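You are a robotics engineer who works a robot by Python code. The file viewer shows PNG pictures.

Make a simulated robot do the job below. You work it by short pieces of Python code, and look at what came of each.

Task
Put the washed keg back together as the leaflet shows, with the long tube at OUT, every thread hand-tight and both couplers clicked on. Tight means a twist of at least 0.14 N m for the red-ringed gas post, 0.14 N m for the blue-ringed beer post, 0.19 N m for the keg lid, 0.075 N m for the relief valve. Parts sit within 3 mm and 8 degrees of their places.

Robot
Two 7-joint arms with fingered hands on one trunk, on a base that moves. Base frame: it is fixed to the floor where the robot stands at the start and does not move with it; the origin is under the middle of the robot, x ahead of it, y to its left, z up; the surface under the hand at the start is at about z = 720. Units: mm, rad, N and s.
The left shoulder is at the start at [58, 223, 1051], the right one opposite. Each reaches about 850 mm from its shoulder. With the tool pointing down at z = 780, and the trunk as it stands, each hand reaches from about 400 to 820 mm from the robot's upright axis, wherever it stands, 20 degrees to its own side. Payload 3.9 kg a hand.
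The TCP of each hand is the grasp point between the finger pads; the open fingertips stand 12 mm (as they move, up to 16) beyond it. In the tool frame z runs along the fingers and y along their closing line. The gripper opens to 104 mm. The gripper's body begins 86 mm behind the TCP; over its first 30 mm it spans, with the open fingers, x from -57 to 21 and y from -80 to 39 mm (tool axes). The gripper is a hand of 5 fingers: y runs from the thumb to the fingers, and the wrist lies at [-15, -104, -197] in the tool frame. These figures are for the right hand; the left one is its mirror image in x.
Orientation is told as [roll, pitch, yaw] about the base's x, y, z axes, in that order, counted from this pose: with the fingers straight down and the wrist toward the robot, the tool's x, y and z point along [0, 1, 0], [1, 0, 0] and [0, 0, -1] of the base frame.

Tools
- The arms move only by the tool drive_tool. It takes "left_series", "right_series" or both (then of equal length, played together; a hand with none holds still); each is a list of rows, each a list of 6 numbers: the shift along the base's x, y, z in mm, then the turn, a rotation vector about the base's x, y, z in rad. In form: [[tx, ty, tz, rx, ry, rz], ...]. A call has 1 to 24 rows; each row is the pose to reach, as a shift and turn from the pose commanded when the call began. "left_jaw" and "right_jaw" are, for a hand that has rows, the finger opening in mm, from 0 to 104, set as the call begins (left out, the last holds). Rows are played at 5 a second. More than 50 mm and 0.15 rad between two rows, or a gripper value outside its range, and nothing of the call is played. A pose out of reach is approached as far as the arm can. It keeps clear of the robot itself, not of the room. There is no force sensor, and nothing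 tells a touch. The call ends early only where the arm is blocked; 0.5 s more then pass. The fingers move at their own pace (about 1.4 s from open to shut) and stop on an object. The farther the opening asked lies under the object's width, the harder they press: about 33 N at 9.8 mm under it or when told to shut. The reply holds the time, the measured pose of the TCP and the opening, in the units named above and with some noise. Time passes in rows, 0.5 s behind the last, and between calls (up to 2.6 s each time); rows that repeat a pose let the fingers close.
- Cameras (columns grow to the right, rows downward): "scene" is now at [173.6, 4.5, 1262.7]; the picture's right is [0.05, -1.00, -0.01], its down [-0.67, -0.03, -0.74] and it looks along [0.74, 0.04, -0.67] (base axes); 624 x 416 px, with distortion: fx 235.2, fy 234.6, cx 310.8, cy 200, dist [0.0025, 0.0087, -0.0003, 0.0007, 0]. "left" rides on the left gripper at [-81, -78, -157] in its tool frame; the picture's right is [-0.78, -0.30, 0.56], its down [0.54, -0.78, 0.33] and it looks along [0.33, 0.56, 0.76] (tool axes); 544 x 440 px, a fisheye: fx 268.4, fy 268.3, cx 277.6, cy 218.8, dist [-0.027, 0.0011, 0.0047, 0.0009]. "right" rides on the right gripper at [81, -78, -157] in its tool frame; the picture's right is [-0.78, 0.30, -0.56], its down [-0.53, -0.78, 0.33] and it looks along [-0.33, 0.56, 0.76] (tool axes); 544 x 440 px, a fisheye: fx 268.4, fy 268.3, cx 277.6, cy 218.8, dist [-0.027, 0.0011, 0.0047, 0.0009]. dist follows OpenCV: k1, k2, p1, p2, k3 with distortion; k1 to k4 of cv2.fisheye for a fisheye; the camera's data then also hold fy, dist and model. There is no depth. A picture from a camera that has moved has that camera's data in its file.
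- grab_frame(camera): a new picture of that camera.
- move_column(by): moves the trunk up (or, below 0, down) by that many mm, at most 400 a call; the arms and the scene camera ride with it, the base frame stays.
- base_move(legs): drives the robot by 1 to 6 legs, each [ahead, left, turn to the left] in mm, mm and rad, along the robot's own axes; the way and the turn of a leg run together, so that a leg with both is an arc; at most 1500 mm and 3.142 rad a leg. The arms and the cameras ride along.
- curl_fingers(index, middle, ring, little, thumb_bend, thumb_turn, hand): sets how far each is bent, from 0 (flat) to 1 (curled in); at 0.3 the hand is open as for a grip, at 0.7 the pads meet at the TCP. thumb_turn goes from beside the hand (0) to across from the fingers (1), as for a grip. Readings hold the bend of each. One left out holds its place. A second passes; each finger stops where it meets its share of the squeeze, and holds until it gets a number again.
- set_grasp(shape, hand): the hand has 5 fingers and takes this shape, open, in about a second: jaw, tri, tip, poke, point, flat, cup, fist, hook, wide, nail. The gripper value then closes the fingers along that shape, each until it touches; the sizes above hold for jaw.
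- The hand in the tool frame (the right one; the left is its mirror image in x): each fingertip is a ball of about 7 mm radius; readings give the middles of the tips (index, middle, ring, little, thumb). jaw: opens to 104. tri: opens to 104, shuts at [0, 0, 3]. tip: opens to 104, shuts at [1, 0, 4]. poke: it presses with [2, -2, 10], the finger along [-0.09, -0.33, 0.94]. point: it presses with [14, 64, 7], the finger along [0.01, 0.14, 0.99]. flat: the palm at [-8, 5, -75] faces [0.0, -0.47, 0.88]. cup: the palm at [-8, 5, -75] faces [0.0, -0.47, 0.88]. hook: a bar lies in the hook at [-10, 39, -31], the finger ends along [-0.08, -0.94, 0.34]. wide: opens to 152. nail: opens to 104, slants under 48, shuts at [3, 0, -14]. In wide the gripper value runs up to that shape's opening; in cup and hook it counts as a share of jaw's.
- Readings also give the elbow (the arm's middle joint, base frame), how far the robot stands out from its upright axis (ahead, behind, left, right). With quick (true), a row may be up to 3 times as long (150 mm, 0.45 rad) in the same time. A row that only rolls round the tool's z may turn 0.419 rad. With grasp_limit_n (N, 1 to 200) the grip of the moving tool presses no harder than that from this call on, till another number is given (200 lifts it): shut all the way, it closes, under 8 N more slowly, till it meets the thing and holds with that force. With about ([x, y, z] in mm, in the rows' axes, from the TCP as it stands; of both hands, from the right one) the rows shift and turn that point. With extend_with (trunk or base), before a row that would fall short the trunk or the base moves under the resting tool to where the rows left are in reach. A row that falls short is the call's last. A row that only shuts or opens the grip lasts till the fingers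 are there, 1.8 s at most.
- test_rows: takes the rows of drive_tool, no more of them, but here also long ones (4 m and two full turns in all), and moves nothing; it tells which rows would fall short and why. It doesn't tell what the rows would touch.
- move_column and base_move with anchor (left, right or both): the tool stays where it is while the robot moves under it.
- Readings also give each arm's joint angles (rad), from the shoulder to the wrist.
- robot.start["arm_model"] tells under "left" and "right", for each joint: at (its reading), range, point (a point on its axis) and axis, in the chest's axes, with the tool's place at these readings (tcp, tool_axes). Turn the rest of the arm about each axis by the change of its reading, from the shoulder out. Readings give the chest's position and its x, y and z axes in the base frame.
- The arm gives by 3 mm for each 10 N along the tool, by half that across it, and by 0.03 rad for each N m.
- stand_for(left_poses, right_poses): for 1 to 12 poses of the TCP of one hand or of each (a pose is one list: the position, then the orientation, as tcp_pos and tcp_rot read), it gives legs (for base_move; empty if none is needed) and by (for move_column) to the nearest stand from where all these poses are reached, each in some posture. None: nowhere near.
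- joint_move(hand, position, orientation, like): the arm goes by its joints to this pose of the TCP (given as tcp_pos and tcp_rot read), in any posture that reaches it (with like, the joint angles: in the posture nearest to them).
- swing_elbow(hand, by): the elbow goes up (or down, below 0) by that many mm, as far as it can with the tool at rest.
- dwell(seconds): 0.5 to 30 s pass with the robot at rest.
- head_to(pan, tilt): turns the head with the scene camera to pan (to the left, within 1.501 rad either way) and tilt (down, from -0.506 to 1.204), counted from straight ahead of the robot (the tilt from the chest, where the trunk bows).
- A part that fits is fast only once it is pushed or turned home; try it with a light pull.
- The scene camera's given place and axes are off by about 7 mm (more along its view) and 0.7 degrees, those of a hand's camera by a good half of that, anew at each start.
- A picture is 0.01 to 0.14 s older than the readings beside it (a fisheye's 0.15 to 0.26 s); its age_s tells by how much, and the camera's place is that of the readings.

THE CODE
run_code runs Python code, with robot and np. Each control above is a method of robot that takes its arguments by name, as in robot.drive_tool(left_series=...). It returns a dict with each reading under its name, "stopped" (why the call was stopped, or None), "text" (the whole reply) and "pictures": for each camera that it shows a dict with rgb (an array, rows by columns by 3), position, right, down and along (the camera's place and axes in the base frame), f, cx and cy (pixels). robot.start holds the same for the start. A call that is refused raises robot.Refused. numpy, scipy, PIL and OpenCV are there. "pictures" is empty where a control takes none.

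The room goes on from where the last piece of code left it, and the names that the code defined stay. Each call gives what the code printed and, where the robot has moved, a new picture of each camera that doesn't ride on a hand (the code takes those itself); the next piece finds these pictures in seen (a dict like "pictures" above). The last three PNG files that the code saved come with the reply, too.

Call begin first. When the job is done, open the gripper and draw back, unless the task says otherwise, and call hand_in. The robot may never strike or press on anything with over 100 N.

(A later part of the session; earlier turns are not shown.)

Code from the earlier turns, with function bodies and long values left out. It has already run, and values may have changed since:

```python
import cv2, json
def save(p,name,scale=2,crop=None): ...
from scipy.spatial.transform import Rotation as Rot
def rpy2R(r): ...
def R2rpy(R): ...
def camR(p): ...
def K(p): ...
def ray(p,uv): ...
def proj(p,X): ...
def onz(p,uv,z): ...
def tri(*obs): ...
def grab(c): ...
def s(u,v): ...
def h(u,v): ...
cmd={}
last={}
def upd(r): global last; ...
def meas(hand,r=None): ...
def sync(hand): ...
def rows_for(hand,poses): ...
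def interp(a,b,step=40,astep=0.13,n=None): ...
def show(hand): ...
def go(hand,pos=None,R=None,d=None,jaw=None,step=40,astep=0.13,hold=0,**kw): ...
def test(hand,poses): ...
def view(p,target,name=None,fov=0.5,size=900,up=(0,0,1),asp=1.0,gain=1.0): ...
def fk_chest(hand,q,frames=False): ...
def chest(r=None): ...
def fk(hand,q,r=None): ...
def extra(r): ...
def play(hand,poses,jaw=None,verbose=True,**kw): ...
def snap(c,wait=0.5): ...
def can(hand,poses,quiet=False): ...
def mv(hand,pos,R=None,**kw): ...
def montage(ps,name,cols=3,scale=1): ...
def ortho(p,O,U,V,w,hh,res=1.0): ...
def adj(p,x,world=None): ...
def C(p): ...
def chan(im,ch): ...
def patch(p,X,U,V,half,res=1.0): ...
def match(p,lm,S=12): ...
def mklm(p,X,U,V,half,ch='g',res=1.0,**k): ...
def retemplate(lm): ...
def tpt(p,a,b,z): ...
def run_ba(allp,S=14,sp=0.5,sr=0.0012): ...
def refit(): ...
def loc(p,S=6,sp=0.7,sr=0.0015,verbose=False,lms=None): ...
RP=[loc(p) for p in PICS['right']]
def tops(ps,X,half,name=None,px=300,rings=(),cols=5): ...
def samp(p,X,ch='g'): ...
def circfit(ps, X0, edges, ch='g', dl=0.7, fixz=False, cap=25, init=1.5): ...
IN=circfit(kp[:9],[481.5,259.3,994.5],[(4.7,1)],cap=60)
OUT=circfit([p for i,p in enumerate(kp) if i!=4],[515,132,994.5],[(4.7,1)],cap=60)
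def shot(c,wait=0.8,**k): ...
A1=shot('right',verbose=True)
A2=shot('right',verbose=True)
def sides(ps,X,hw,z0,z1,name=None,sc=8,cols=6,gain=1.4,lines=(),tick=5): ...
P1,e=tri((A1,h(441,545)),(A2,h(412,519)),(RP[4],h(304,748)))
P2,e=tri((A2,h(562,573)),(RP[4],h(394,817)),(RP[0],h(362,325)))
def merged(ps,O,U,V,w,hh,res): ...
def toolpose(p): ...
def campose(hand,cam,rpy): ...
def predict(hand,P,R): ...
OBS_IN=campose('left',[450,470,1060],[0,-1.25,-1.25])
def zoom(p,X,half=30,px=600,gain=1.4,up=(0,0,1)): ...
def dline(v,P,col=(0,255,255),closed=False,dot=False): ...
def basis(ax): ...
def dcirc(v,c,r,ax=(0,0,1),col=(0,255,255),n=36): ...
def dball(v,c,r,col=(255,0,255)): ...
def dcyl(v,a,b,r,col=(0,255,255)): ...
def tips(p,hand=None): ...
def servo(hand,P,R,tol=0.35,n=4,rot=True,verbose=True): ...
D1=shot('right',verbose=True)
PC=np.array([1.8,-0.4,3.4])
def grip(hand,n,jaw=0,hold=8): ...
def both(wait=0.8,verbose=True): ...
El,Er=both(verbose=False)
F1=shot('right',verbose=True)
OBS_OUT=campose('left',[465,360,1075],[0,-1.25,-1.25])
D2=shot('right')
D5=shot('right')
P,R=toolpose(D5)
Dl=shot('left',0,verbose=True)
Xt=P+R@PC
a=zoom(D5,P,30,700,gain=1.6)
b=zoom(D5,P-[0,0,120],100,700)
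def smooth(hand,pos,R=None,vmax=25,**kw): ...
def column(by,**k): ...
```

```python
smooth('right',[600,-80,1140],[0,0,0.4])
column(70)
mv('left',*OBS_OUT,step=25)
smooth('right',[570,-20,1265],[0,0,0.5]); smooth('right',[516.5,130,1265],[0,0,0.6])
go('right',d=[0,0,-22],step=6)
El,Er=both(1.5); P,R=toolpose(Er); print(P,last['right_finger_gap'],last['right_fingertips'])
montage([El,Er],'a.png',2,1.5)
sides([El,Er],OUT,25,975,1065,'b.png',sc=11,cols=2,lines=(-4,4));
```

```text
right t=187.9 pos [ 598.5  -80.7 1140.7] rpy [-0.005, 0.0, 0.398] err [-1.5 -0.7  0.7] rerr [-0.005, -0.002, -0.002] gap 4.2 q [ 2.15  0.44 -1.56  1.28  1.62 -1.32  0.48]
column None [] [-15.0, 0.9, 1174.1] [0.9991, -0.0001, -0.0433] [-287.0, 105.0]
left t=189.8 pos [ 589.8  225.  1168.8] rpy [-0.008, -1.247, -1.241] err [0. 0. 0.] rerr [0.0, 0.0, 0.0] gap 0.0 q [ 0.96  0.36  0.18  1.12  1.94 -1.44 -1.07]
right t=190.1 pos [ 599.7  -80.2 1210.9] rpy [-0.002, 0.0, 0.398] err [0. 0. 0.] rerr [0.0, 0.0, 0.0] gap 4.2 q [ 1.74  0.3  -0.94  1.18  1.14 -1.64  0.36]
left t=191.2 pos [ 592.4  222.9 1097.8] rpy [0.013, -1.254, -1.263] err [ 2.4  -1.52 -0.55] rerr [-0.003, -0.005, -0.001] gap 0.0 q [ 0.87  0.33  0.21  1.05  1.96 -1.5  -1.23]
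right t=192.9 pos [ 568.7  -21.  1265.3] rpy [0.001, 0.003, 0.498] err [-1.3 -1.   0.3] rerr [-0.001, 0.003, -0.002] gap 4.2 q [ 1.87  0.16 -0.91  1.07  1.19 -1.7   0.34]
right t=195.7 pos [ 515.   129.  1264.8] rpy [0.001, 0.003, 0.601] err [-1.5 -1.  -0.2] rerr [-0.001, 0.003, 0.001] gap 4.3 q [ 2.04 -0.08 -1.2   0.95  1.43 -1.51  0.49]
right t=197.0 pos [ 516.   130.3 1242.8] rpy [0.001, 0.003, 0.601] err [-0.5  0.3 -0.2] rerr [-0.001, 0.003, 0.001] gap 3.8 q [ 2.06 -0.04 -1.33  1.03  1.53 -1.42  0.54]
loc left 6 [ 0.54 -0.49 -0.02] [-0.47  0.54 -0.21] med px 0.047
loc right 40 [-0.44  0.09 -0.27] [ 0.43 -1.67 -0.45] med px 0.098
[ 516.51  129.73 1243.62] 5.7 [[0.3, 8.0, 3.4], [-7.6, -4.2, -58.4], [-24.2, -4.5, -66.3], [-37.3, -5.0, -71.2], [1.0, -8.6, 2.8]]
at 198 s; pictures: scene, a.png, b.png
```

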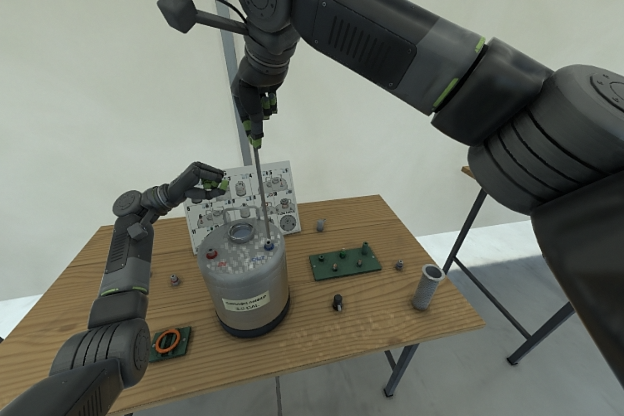

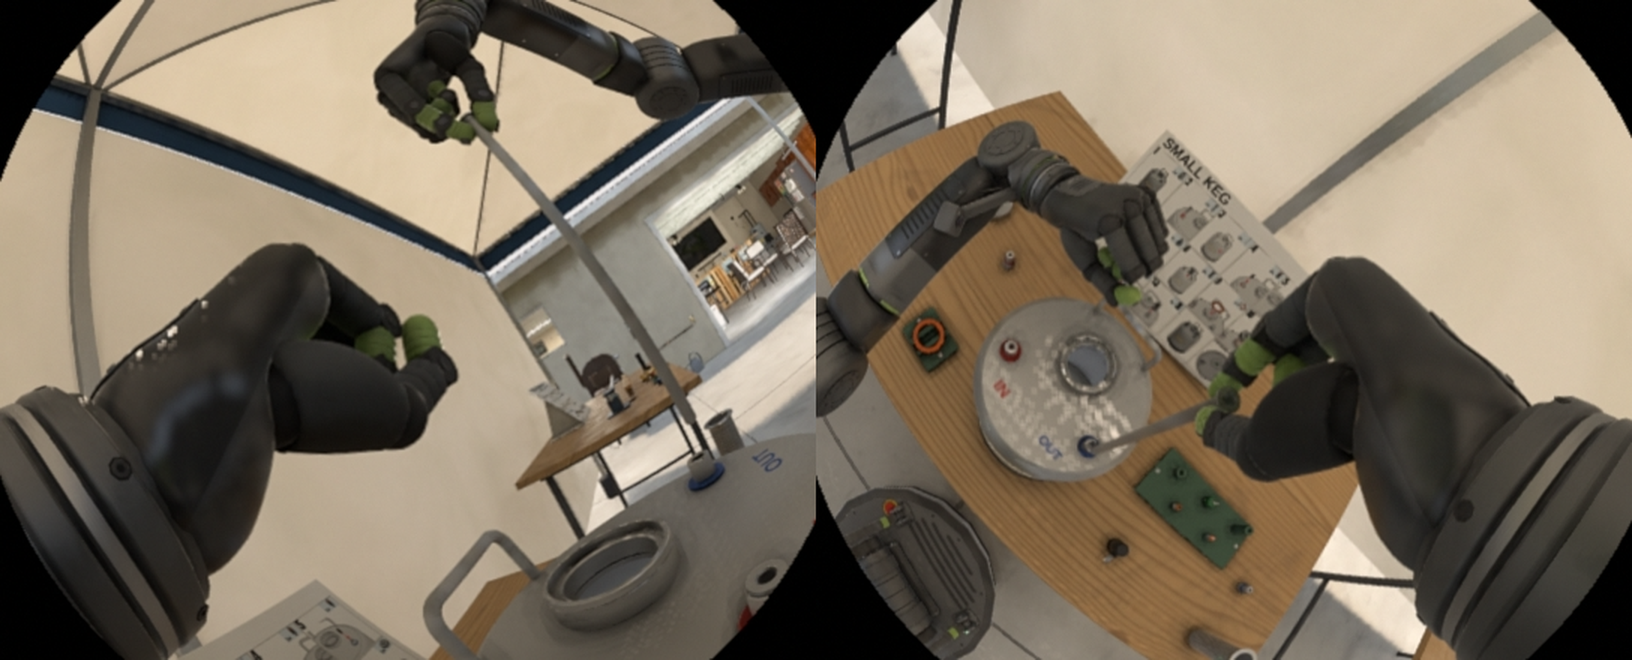

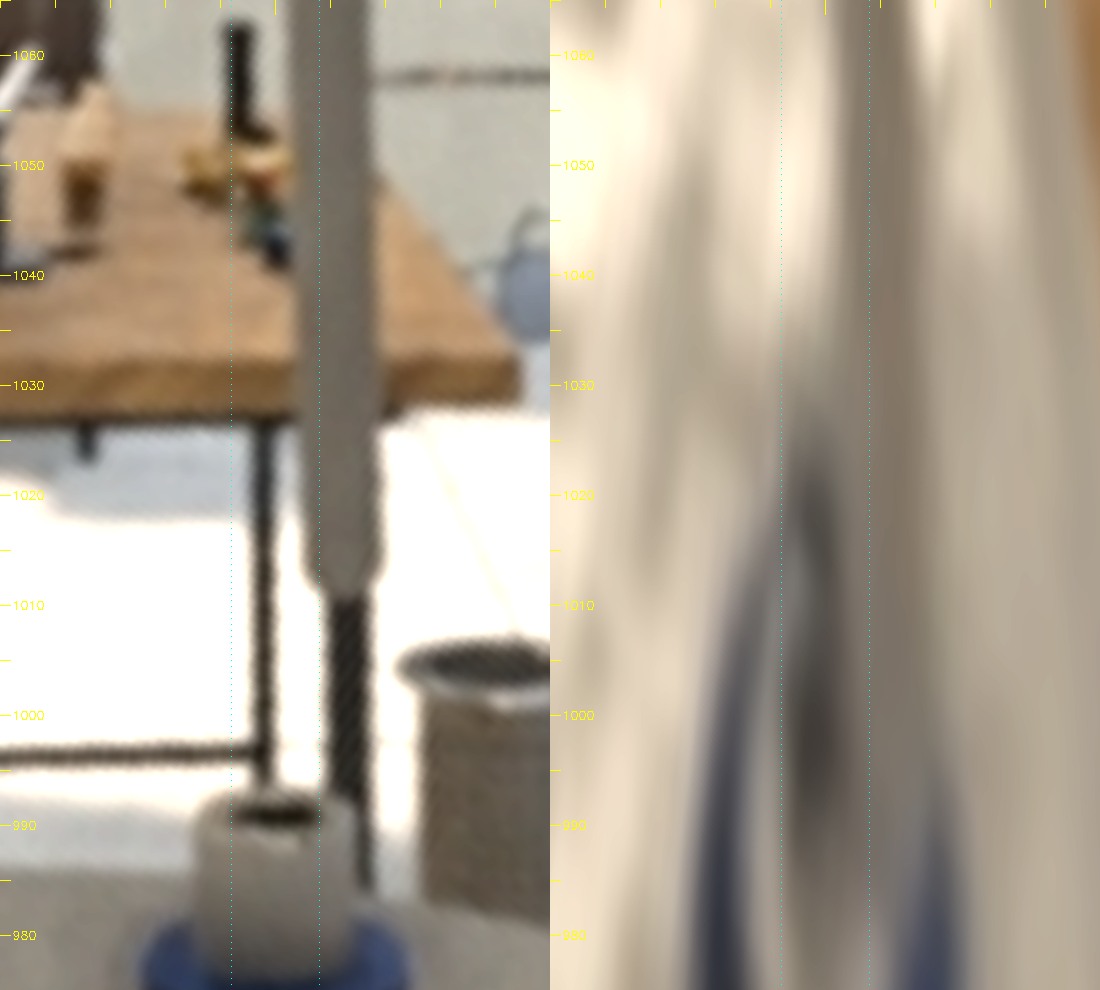

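```python
def lat(p,X):
    d=np.array(X,float)-p['position']; d[2]=0; d/=np.linalg.norm(d); return np.array([d[1],-d[0]])
def solve2(ps,X,offs): return np.linalg.lstsq(np.array([lat(p,X) for p in ps]),np.array(offs,float),rcond=None)[0]
e=solve2([El,Er],OUT,[5.9,6.0]); top=(P+R@PC)[:2]-OUT[:2]; print(e,top)
ax=np.r_[e-top,-229.]; ax/=np.linalg.norm(ax); rv=np.cross(ax,[0,0,-1.]); print(rv)
go('right',cmd['right'][0]+np.r_[-top,-10],Rot.from_rotvec(rv).as_matrix()@cmd['right'][1],step=2.5)
El,Er=both(1.5,False); P,R=toolpose(Er); print(P,last['right_finger_gap'],last['right_fingertips'])
ims=sides([El,Er],OUT,16,975,1040,sc=15,lines=(-4,4)); z=zoom(Er,OUT+[0,0,15],25,975)['rgb'][:,240:720]; montage(ims+[z],'b.png',3)
```

```text
[-4.93 -5.21] [-0.32 -0.51]
[ 0.02 -0.02  0.  ]
right t=199.7 pos [ 516.1  131.  1232.4] rpy [0.009, -0.03, 0.601] err [-0.72  0.49 -0.6 ] rerr [0.004, 0.0, 0.001] gap 5.7 q [ 2.07  0.   -1.4   1.11  1.55 -1.34  0.59]
[ 516.32  129.83 1232.8 ] 5.7 [[0.3, 8.0, 3.4], [-7.6, -4.2, -58.4], [-24.2, -4.5, -66.3], [-37.3, -5.0, -71.2], [1.0, -8.6, 2.8]]
at 201 s; pictures: scene, b.png
```

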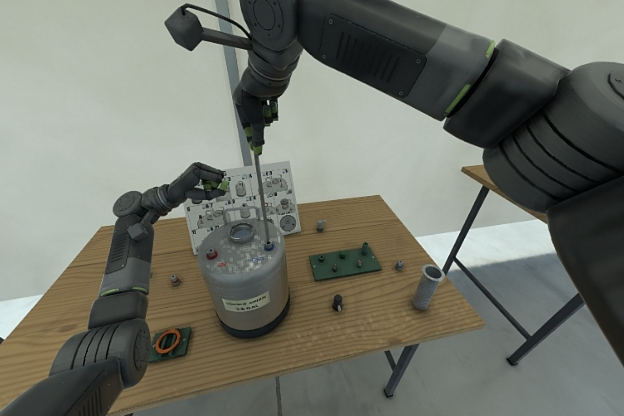

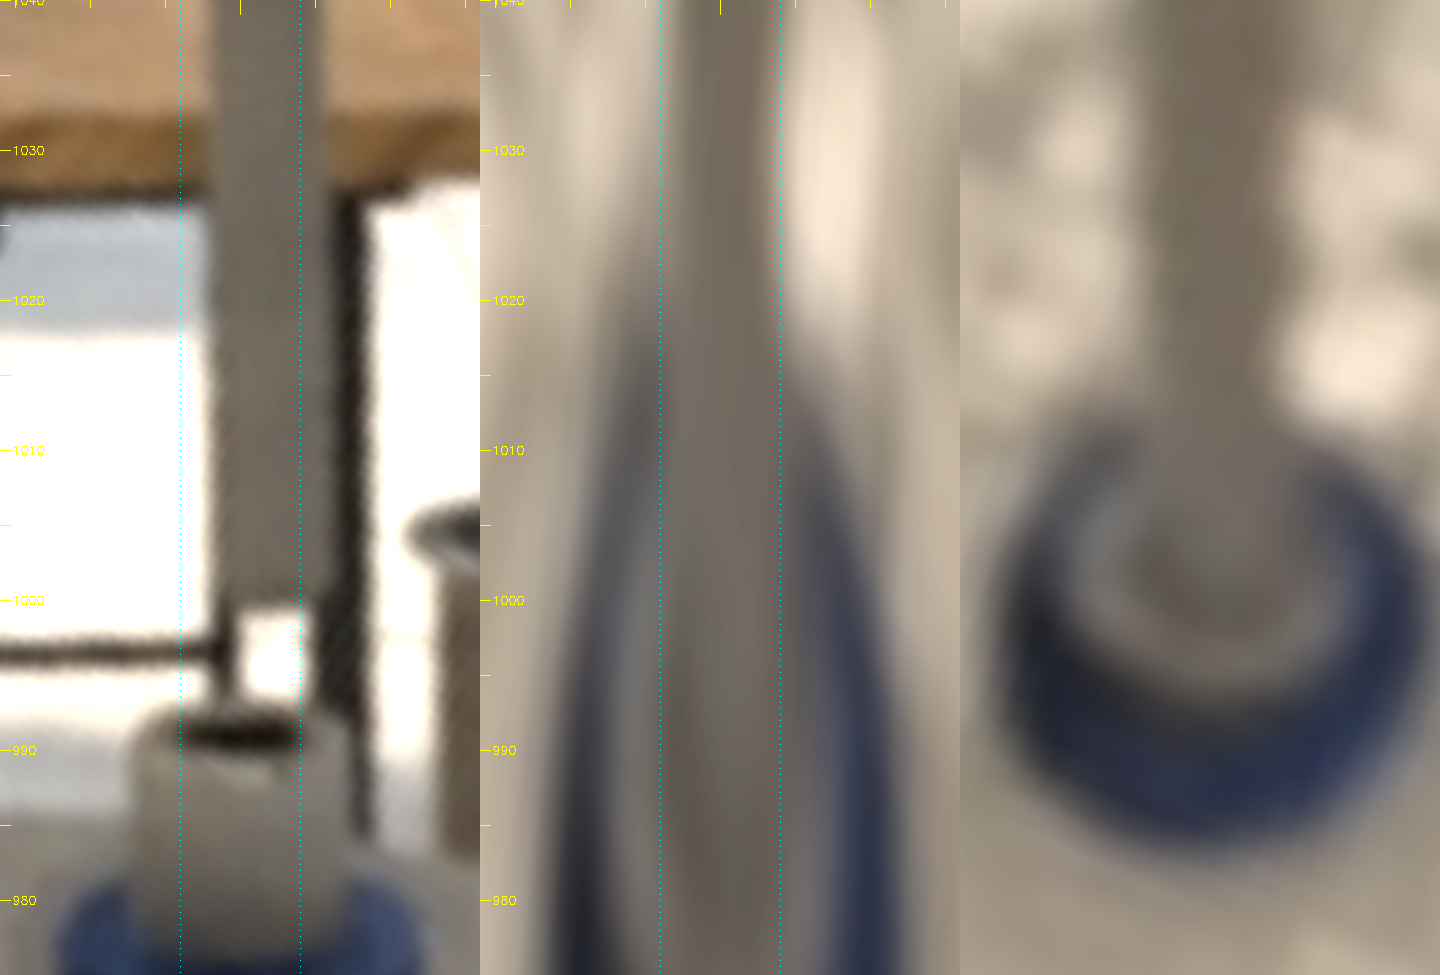

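```python
e=solve2([El,Er],OUT,[2.1,0.4]); print(e)
go('right',d=np.r_[-e,-6],step=2)
def look2(X,z0=975,z1=1040,hw=16,lines=(-4,4),wait=1.2,sc=15,gain=1.4):
    global El,Er
    El,Er=both(wait,False); P,R=toolpose(Er); print('tool',P,'gap',last['right_finger_gap'])
    ims=sides([El,Er],X,hw,z0,z1,sc=sc,lines=lines,gain=gain); H,W=ims[0].shape[:2]; z=zoom(Er,np.array(X)+[0,0,10],25,H,gain=gain)['rgb'][:,(H-W)//2:(H-W)//2+W] if H>=W else cv2.resize(zoom(Er,np.array(X)+[0,0,10],25,H)['rgb'],(H,H)); montage(ims+[z],'b.png',3)
look2(OUT)
```

```text
[-2.12 -0.1 ]
right t=202.4 pos [ 518.2  131.8 1226.5] rpy [0.007, -0.028, 0.601] err [-0.74  1.19 -0.5 ] rerr [0.001, 0.001, 0.001] gap 5.7 q [ 2.06  0.01 -1.4   1.12  1.55 -1.33  0.59]
tool [ 518.71  129.5  1226.71] gap 5.7
at 204 s; pictures: scene, b.png
```

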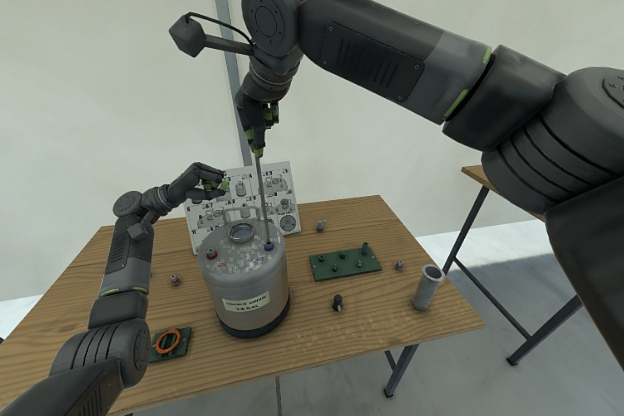

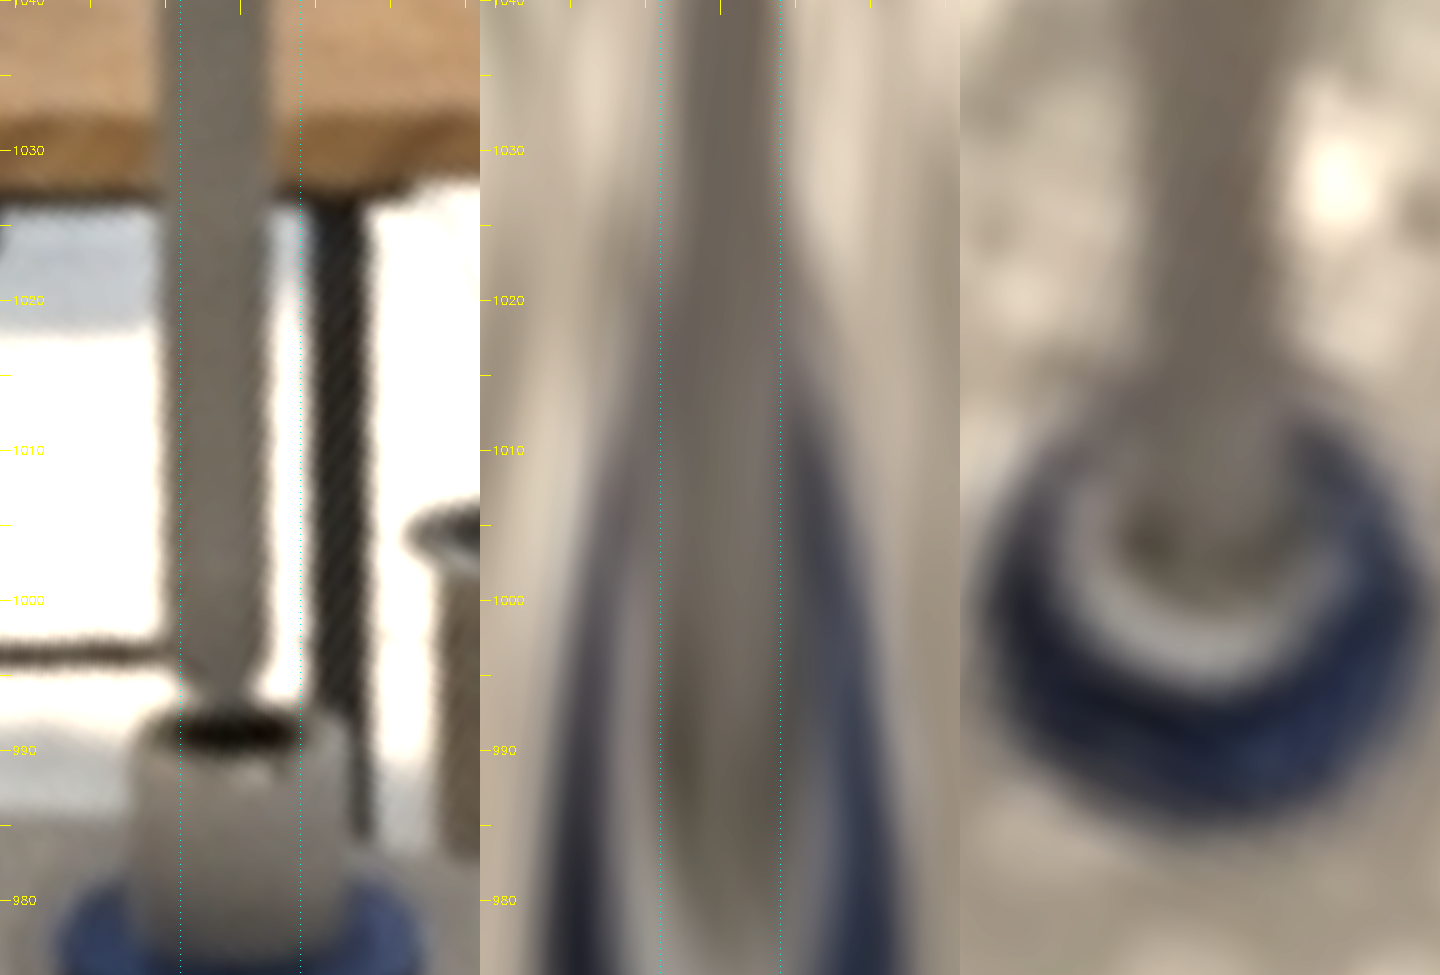

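```python
e=solve2([El,Er],OUT,[-1.1,0.3]); print(e)
go('right',d=np.r_[-e,0],hold=2,verbose=False); go('right',d=[0,0,-7],step=1)
look2(OUT)
```

```text
[ 1.23 -0.48]
right t=205.9 pos [ 517.   131.9 1221.5] rpy [0.007, -0.029, 0.601] err [-0.72  0.81  1.5 ] rerr [0.002, 0.0, 0.001] gap 5.7 q [ 2.05  0.02 -1.41  1.14  1.54 -1.33  0.61]
tool [ 517.31  130.55 1219.97] gap 5.7
at 207 s; pictures: scene, b.png
```

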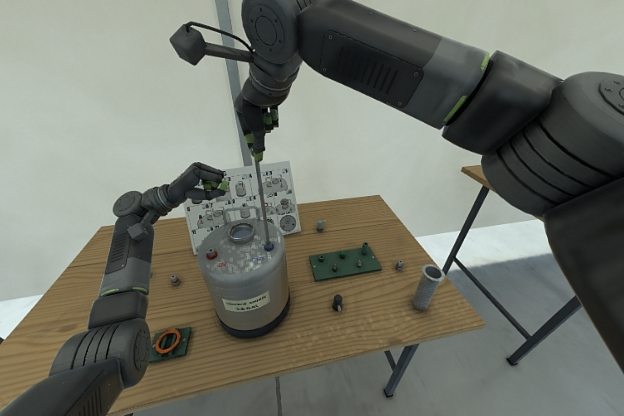

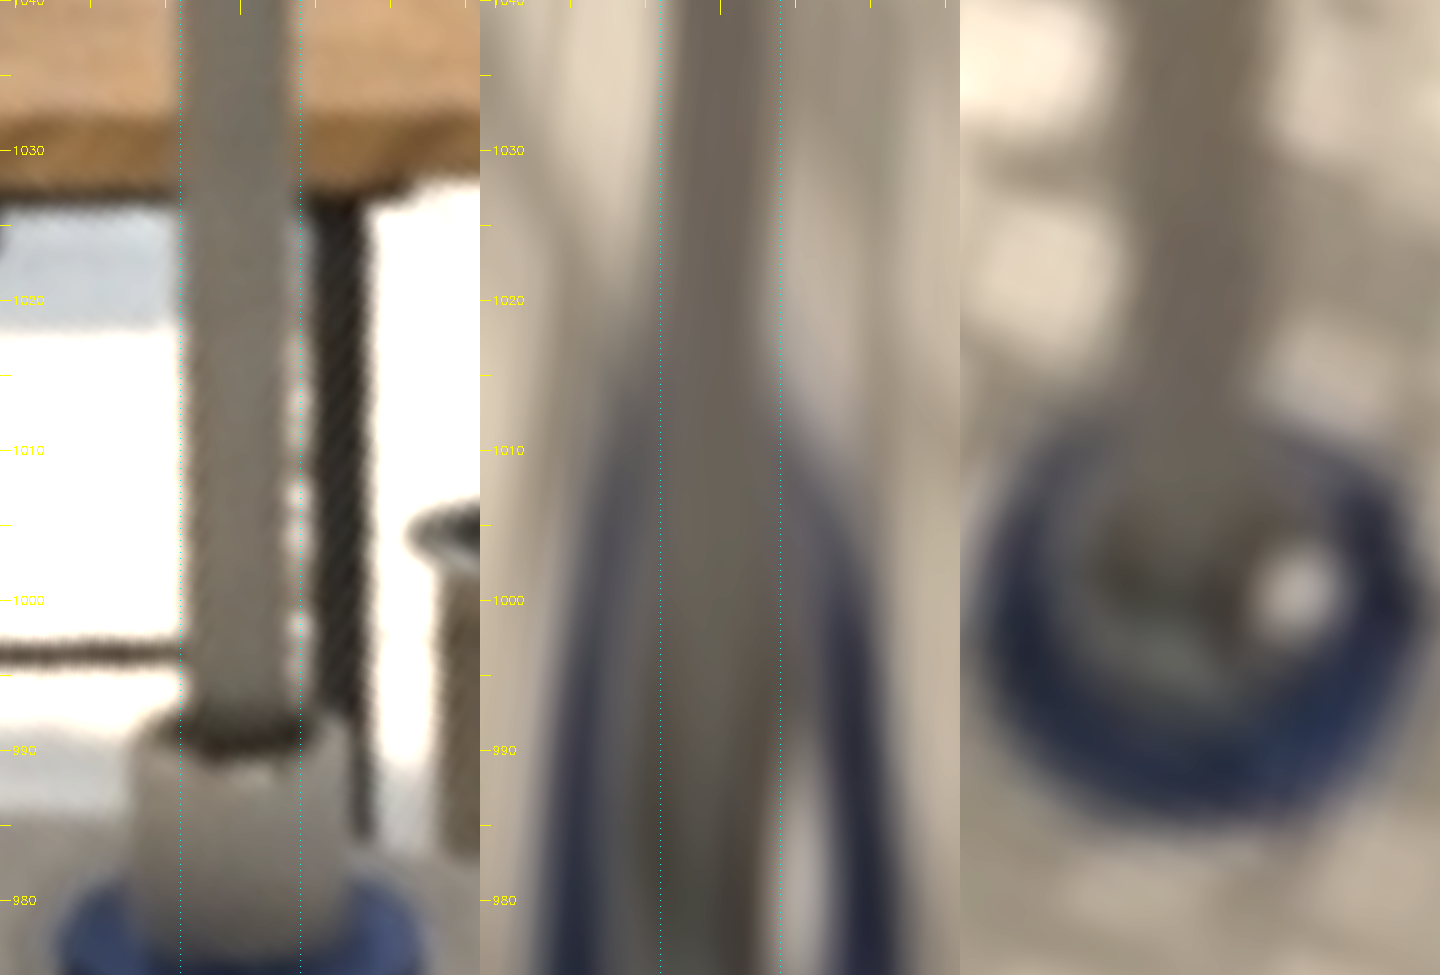

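```python
for dz,st in ((-15,2.5),(-35,5),(-50,6),(-50,6),(-40,5)):
    go('right',d=[0,0,dz],step=st,verbose=False); p=shot('right',0.5); P,R=toolpose(p); c_=P+R@PC
    ez=P[2]-cmd['right'][0][2]; print(c_,'ez',round(ez,2),last['right_finger_gap'],last['right_fingertips'][0],last['right_fingertips'][4])
    if ez>2: break
    go('right',d=np.r_[(OUT-c_)[:2]*0.8,0],verbose=False)
look2(OUT,975,1060,20,sc=11)
```

```text
[ 516.08  131.27 1201.43] ez -0.18 5.7 [0.3, 8.0, 3.4] [1.0, -8.6, 2.8]
[ 515.49  132.4  1166.39] ez -0.21 5.7 [0.3, 8.0, 3.4] [1.0, -8.6, 2.8]
[ 515.52  130.32 1117.01] ez 0.41 4.4 [1.2, 9.1, 3.9] [1.0, -8.7, 3.0]
[ 515.33  131.63 1066.01] ez -0.59 4.3 [1.2, 9.1, 3.9] [0.6, -9.6, 3.6]
[ 515.09  132.1  1026.58] ez -0.03 4.3 [1.2, 9.1, 3.9] [0.4, -9.5, 2.8]
tool [ 516.61  129.84 1029.62] gap 4.3
at 223 s; pictures: scene, b.png
```

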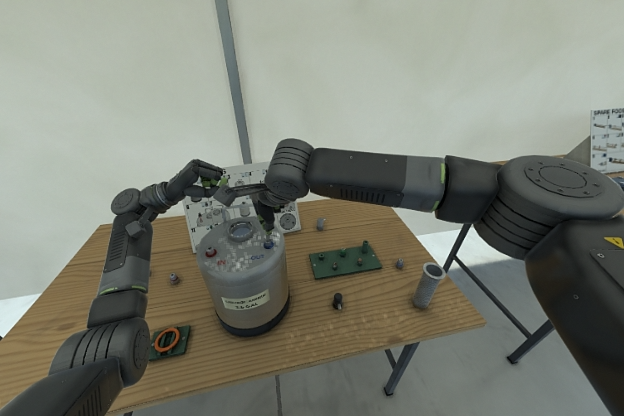

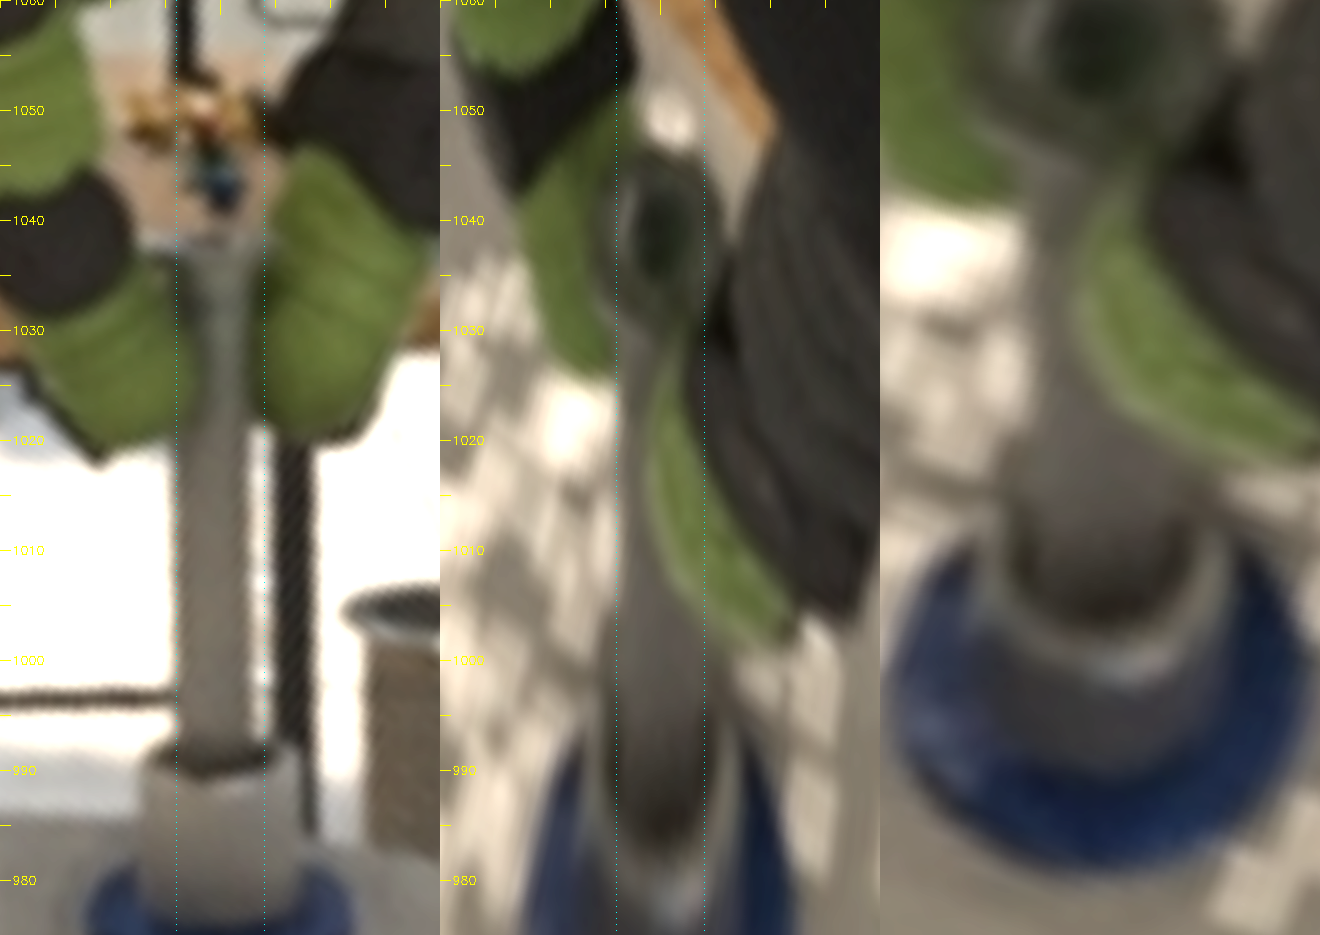

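```python
go('right',d=[-0.5,0,-27],step=3)
ims=[shot('left')]
for j in (8,11,14,28):
    go('right',jaw=j,hold=3,verbose=False); ims.append(shot('left'))
go('right',d=[0,0,40],step=10); a,b=both()
sides(ims[1:]+[a,b],OUT,18,975,1020,'b.png',sc=12,cols=3,lines=(-4,4));
```

```text
right t=225.6 pos [ 514.9  130.  1002.5] rpy [0.007, -0.028, 0.601] err [-2.22 -0.89 -0.5 ] rerr [0.001, 0.001, 0.001] gap 4.3 q [ 1.76  0.1  -1.66  1.47  1.21 -1.04  0.91]
right t=236.0 pos [ 515.2  131.5 1042.9] rpy [0.007, -0.028, 0.601] err [-1.92  0.61 -0.1 ] rerr [0.001, 0.001, 0.001] gap 27.2 q [ 1.82  0.1  -1.63  1.45  1.28 -1.08  0.87]
loc left 6 [ 0.56 -0.52  0.04] [-0.55  0.72 -0.11] med px 0.042
loc right 30 [-0.55  0.82 -1.33] [-0.14 -1.13 -0.48] med px 0.081
at 237 s; pictures: scene, b.png
```

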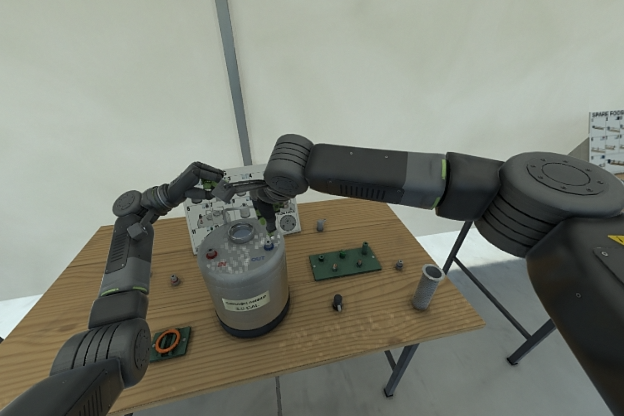

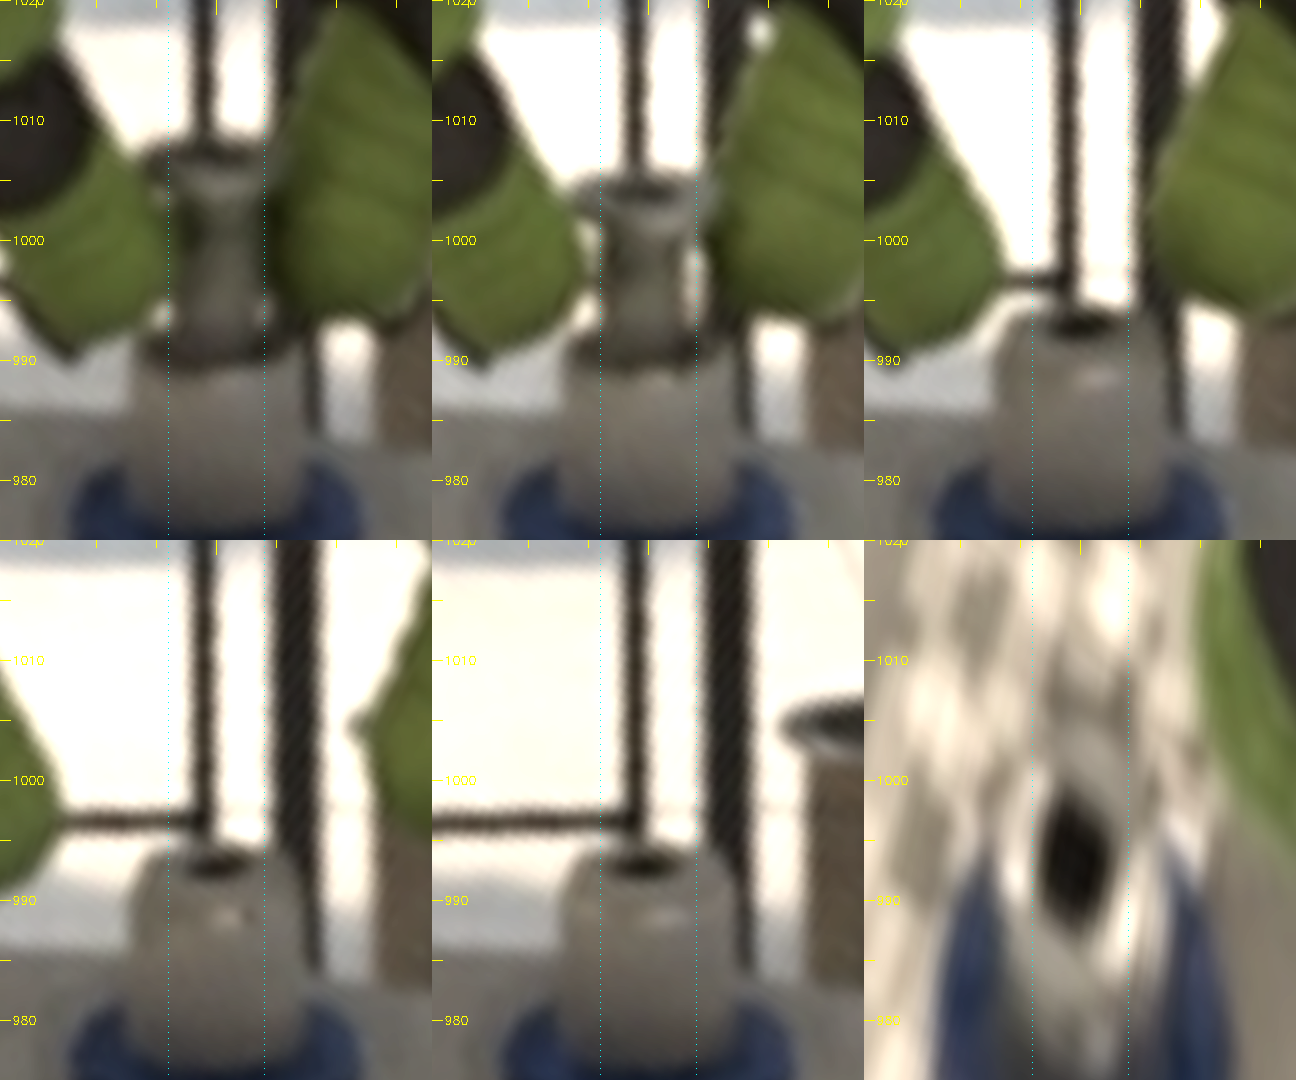

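```python
mv('right',[540,60,1080],[0,0,0.5])
P1=circfit([A1,A2,D1,D5,RP[4],RP[9]],P1,[(5,-1)],ch='r'); P2=circfit([A2,D1,D2,D5,F1,RP[4],RP[9]],P2,[(5,-1)],ch='r')
print(can('right',[([656,-46,900],[0,0,0.4]),([656,-46,753],[0,0,0.4])]),can('right',[([678,-133,900],[0,0,0.3]),([678,-133,753],[0,0,0.3])]),can('right',[([482,259,1060],[0,0,0.7]),([482,259,1003],[0,0,0.7])]))
ims=sides([A2,D1,A1],P1,14,725,775,sc=11,lines=(-5,5),gain=2)+sides([A2,D1,RP[0]],P2,14,725,775,sc=11,lines=(-5,5),gain=2); montage(ims,'a.png',6)
```

```text
right t=238.2 pos [ 539.3   59.1 1079.4] rpy [-0.0, -0.002, 0.497] err [-0.7 -0.9 -0.6] rerr [0.001, -0.002, -0.003] gap 27.2 q [ 1.86  0.24 -1.58  1.47  1.35 -1.17  0.82]
circ [656.27 -46.47 756.19   6.22] score 0.831
circ [ 678.93 -133.19  755.34    6.37] score 0.804
True True True
at 238 s; pictures: scene, a.png
```

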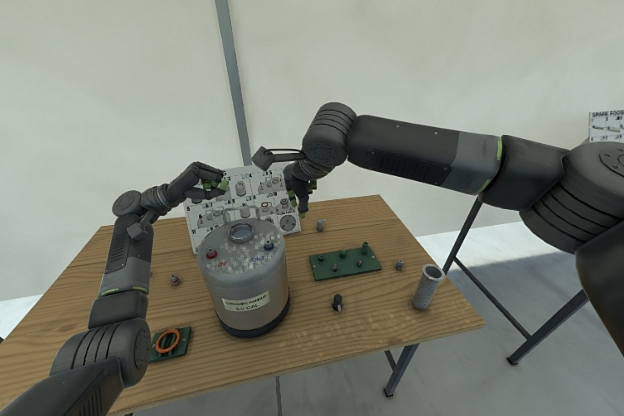

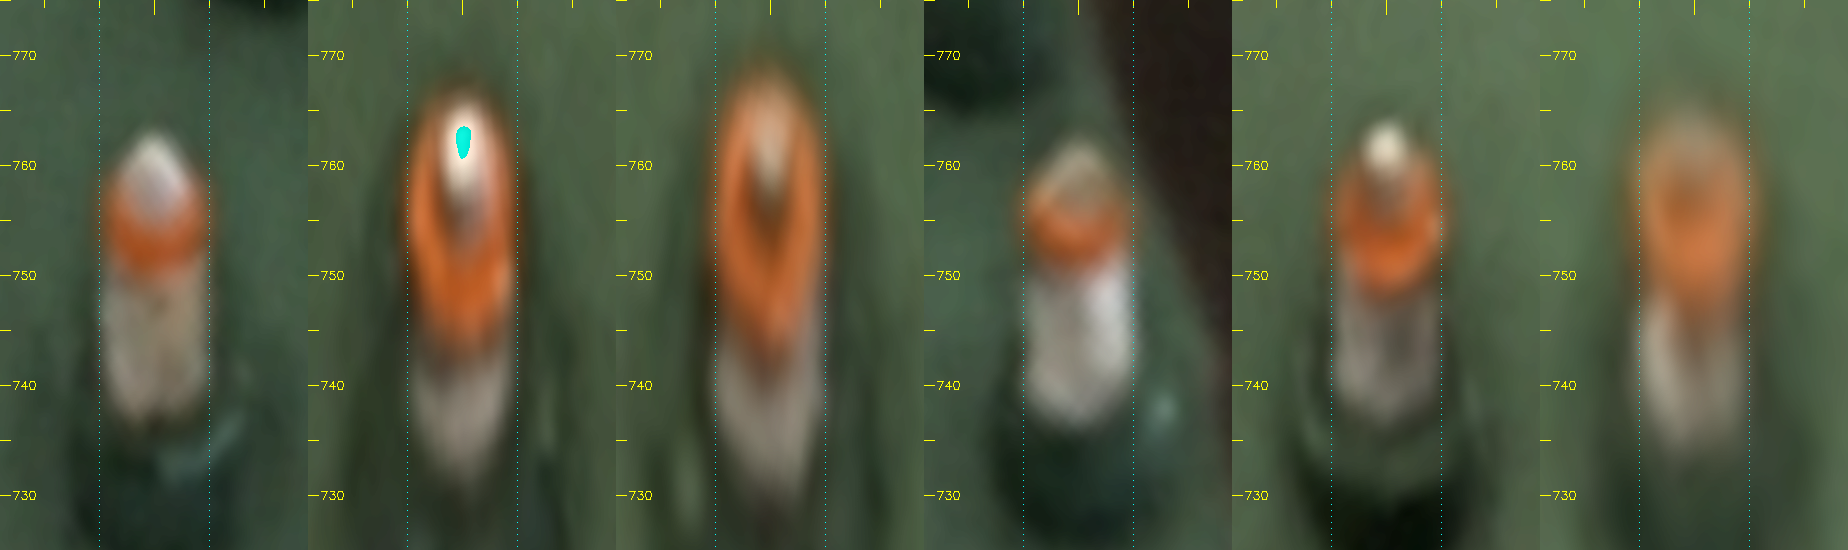

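```python
def pinch(hand,X,yaw,pre=18,n=6,open_=32,pc=None,above=40,look=True):
    pc=PC if pc is None else np.array(pc); Rg=rpy2R([0,0,yaw]); Pg=np.array(X,float)-Rg@pc
    mv(hand,Pg+[0,0,above],Rg,jaw=open_,step=30,verbose=False)
    P,R=toolpose(shot(hand)); go(hand,d=Pg-P+[0,0,12],step=10,verbose=False); go(hand,d=[0,0,-12],step=5,verbose=False)
    servo(hand,Pg,Rg,rot=False,n=3)
    go(hand,jaw=pre,hold=3,verbose=False); a=shot(hand)
    return a
mv('left',*OBS_IN,step=25)
mv('right',[640,-30,950],[0,0,0.4])
a=pinch('right',np.r_[P1[:2],749.5],0.4)
v=zoom(a,toolpose(a)[0],30,700,gain=2)
for t in tips(a)[[0,4]]: dball(v,t,7)
dcyl(v,np.r_[P1[:2],756],np.r_[P1[:2],740],5); montage([v],'a.png',1); print(last['right_elbow'],last['right_fingertips'])
```

```text
left t=239.7 pos [ 575.3  334.1 1084.5] rpy [0.015, -1.253, -1.267] err [ 0.3  -0.32  1.15] rerr [-0.001, -0.005, -0.003] gap 0.0 q [ 0.98  0.51  0.26  0.7   2.01 -1.74 -1.35]
right t=241.1 pos [639.3 -30.1 949.8] rpy [0.002, 0.005, 0.4] err [-0.7 -0.1 -0.2] rerr [-0.0, 0.005, -0.0] gap 27.2 q [ 1.63  0.32 -1.69  1.2   1.27 -0.92  0.62]
servo 0 nlm 8 e [-0.24 -0.33  0.93] er [-3.41 -0.47  0.95]
servo 1 nlm 8 e [-0.02  0.42 -0.37] er [-3.59 -0.91  0.86]
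servo 2 nlm 8 e [ 0.09  0.35 -0.3 ] er [-3.55 -0.87  0.83]
servo 3 nlm 8 e [ 0.7  -0.08  0.43] er [-3.46 -0.23  0.85]
[331.9, -259.4, 1068.1] [[0.7, 15.5, 3.8], [-8.8, -3.8, -46.8], [-24.5, -6.9, -54.9], [-36.9, -7.6, -61.4], [-0.2, -17.6, 3.9]]
at 252 s; pictures: scene, a.png
```

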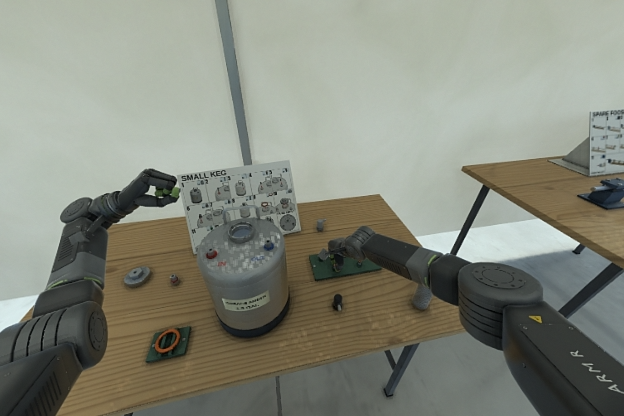

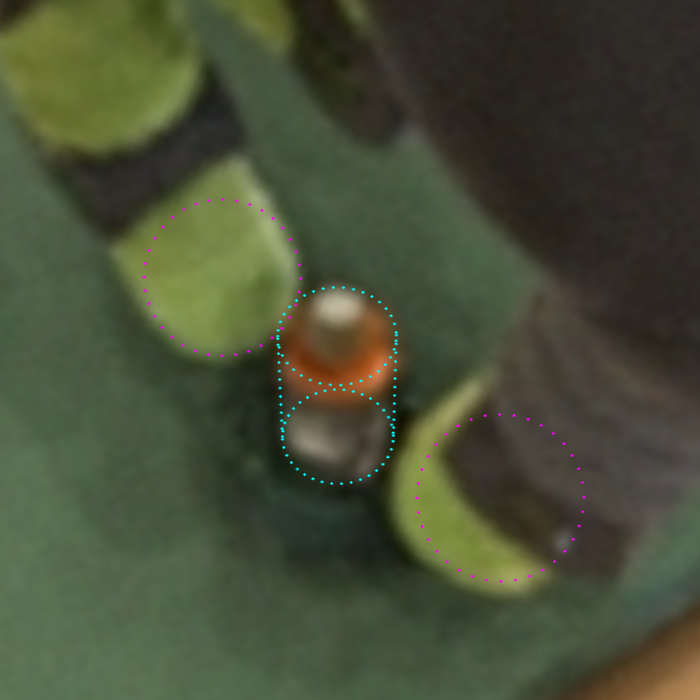

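```python
grip('right',5); a=shot('right'); go('right',d=[0,0,6],step=2,verbose=False); b=shot('right'); go('right',d=[0,0,30],step=5); c_=shot('right')
print(last['right_finger_gap'],last['right_fingertips'])
montage([zoom(p,toolpose(p)[0],30,560,gain=1.8) for p in (a,b,c_)],'a.png',3)
```

```text
gap 2.7 [[1.0, 8.5, 4.3], [-8.1, -3.5, -57.8], [-25.3, -6.7, -63.0], [-36.8, -6.2, -69.0], [-0.2, -10.1, 3.2]] [0.67, 1.0, 1.0, 1.0, 0.69, 1.0]
right t=258.5 pos [657.1 -47.9 788.6] rpy [0.002, 0.003, 0.4] err [-0.89 -0.04 -0.23] rerr [0.001, 0.004, -0.0] gap 2.7 q [ 1.35  0.22 -1.73  0.89  1.2  -0.64  0.5 ]
2.7 [[1.0, 8.5, 4.3], [-8.1, -3.5, -57.8], [-25.3, -6.7, -63.0], [-36.8, -6.2, -69.0], [-0.2, -10.1, 3.2]]
at 259 s; pictures: scene, a.png
```

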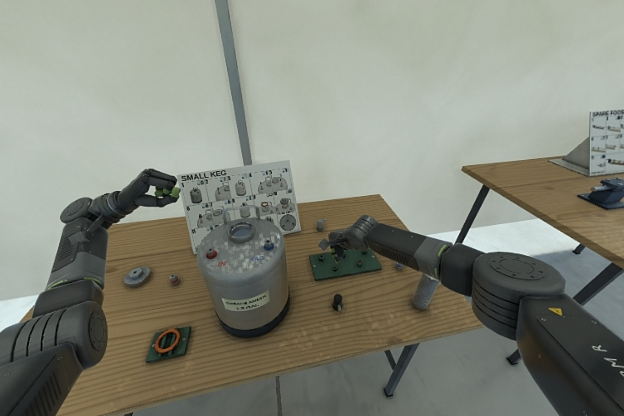

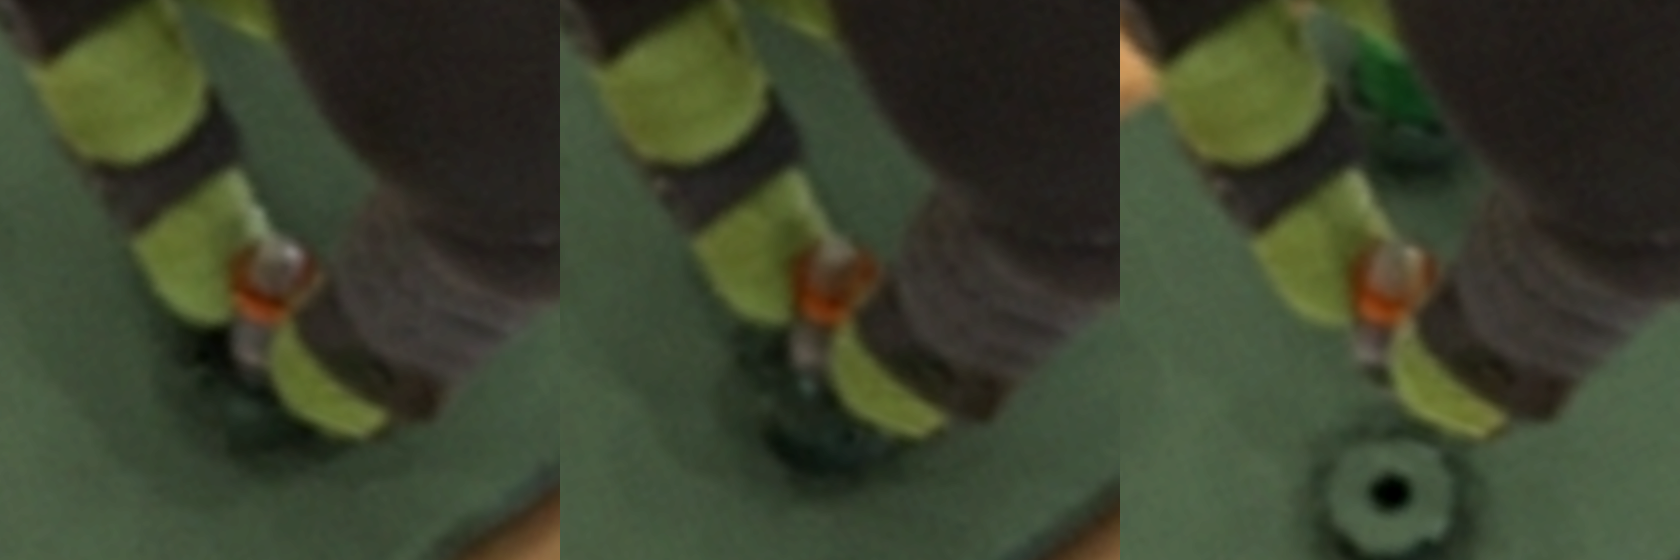

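```python
smooth('right',[620,0,1070],[0,0,0.5],vmax=35); smooth('right',[490,230,1070],[0,0,0.7],vmax=35); smooth('right',[483.5,257.8,1022],[0,0,0.7],vmax=12)
look2(IN,lines=(-5,-2.5,2.5,5))
```

```text
right t=262.6 pos [ 619.4    0.1 1069.9] rpy [0.001, 0.004, 0.5] err [-0.6  0.1 -0.1] rerr [-0.001, 0.004, -0.0] gap 2.7 q [ 1.8   0.28 -1.58  1.19  1.45 -1.09  0.48]
right t=265.6 pos [ 489.3  228.8 1068.8] rpy [0.003, -0.003, 0.697] err [-0.7 -1.2 -1.2] rerr [0.004, -0.0, -0.003] gap 2.7 q [ 1.86 -0.18 -1.57  1.16  1.39 -1.12  0.74]
right t=267.8 pos [ 483.5  257.9 1022.5] rpy [0.003, -0.003, 0.697] err [0.  0.1 0.5] rerr [0.004, -0.0, -0.003] gap 2.7 q [ 1.77 -0.27 -1.63  1.1   1.32 -1.05  0.79]
tool [ 483.22  257.19 1021.45] gap 2.7
at 269 s; pictures: scene, b.png
```

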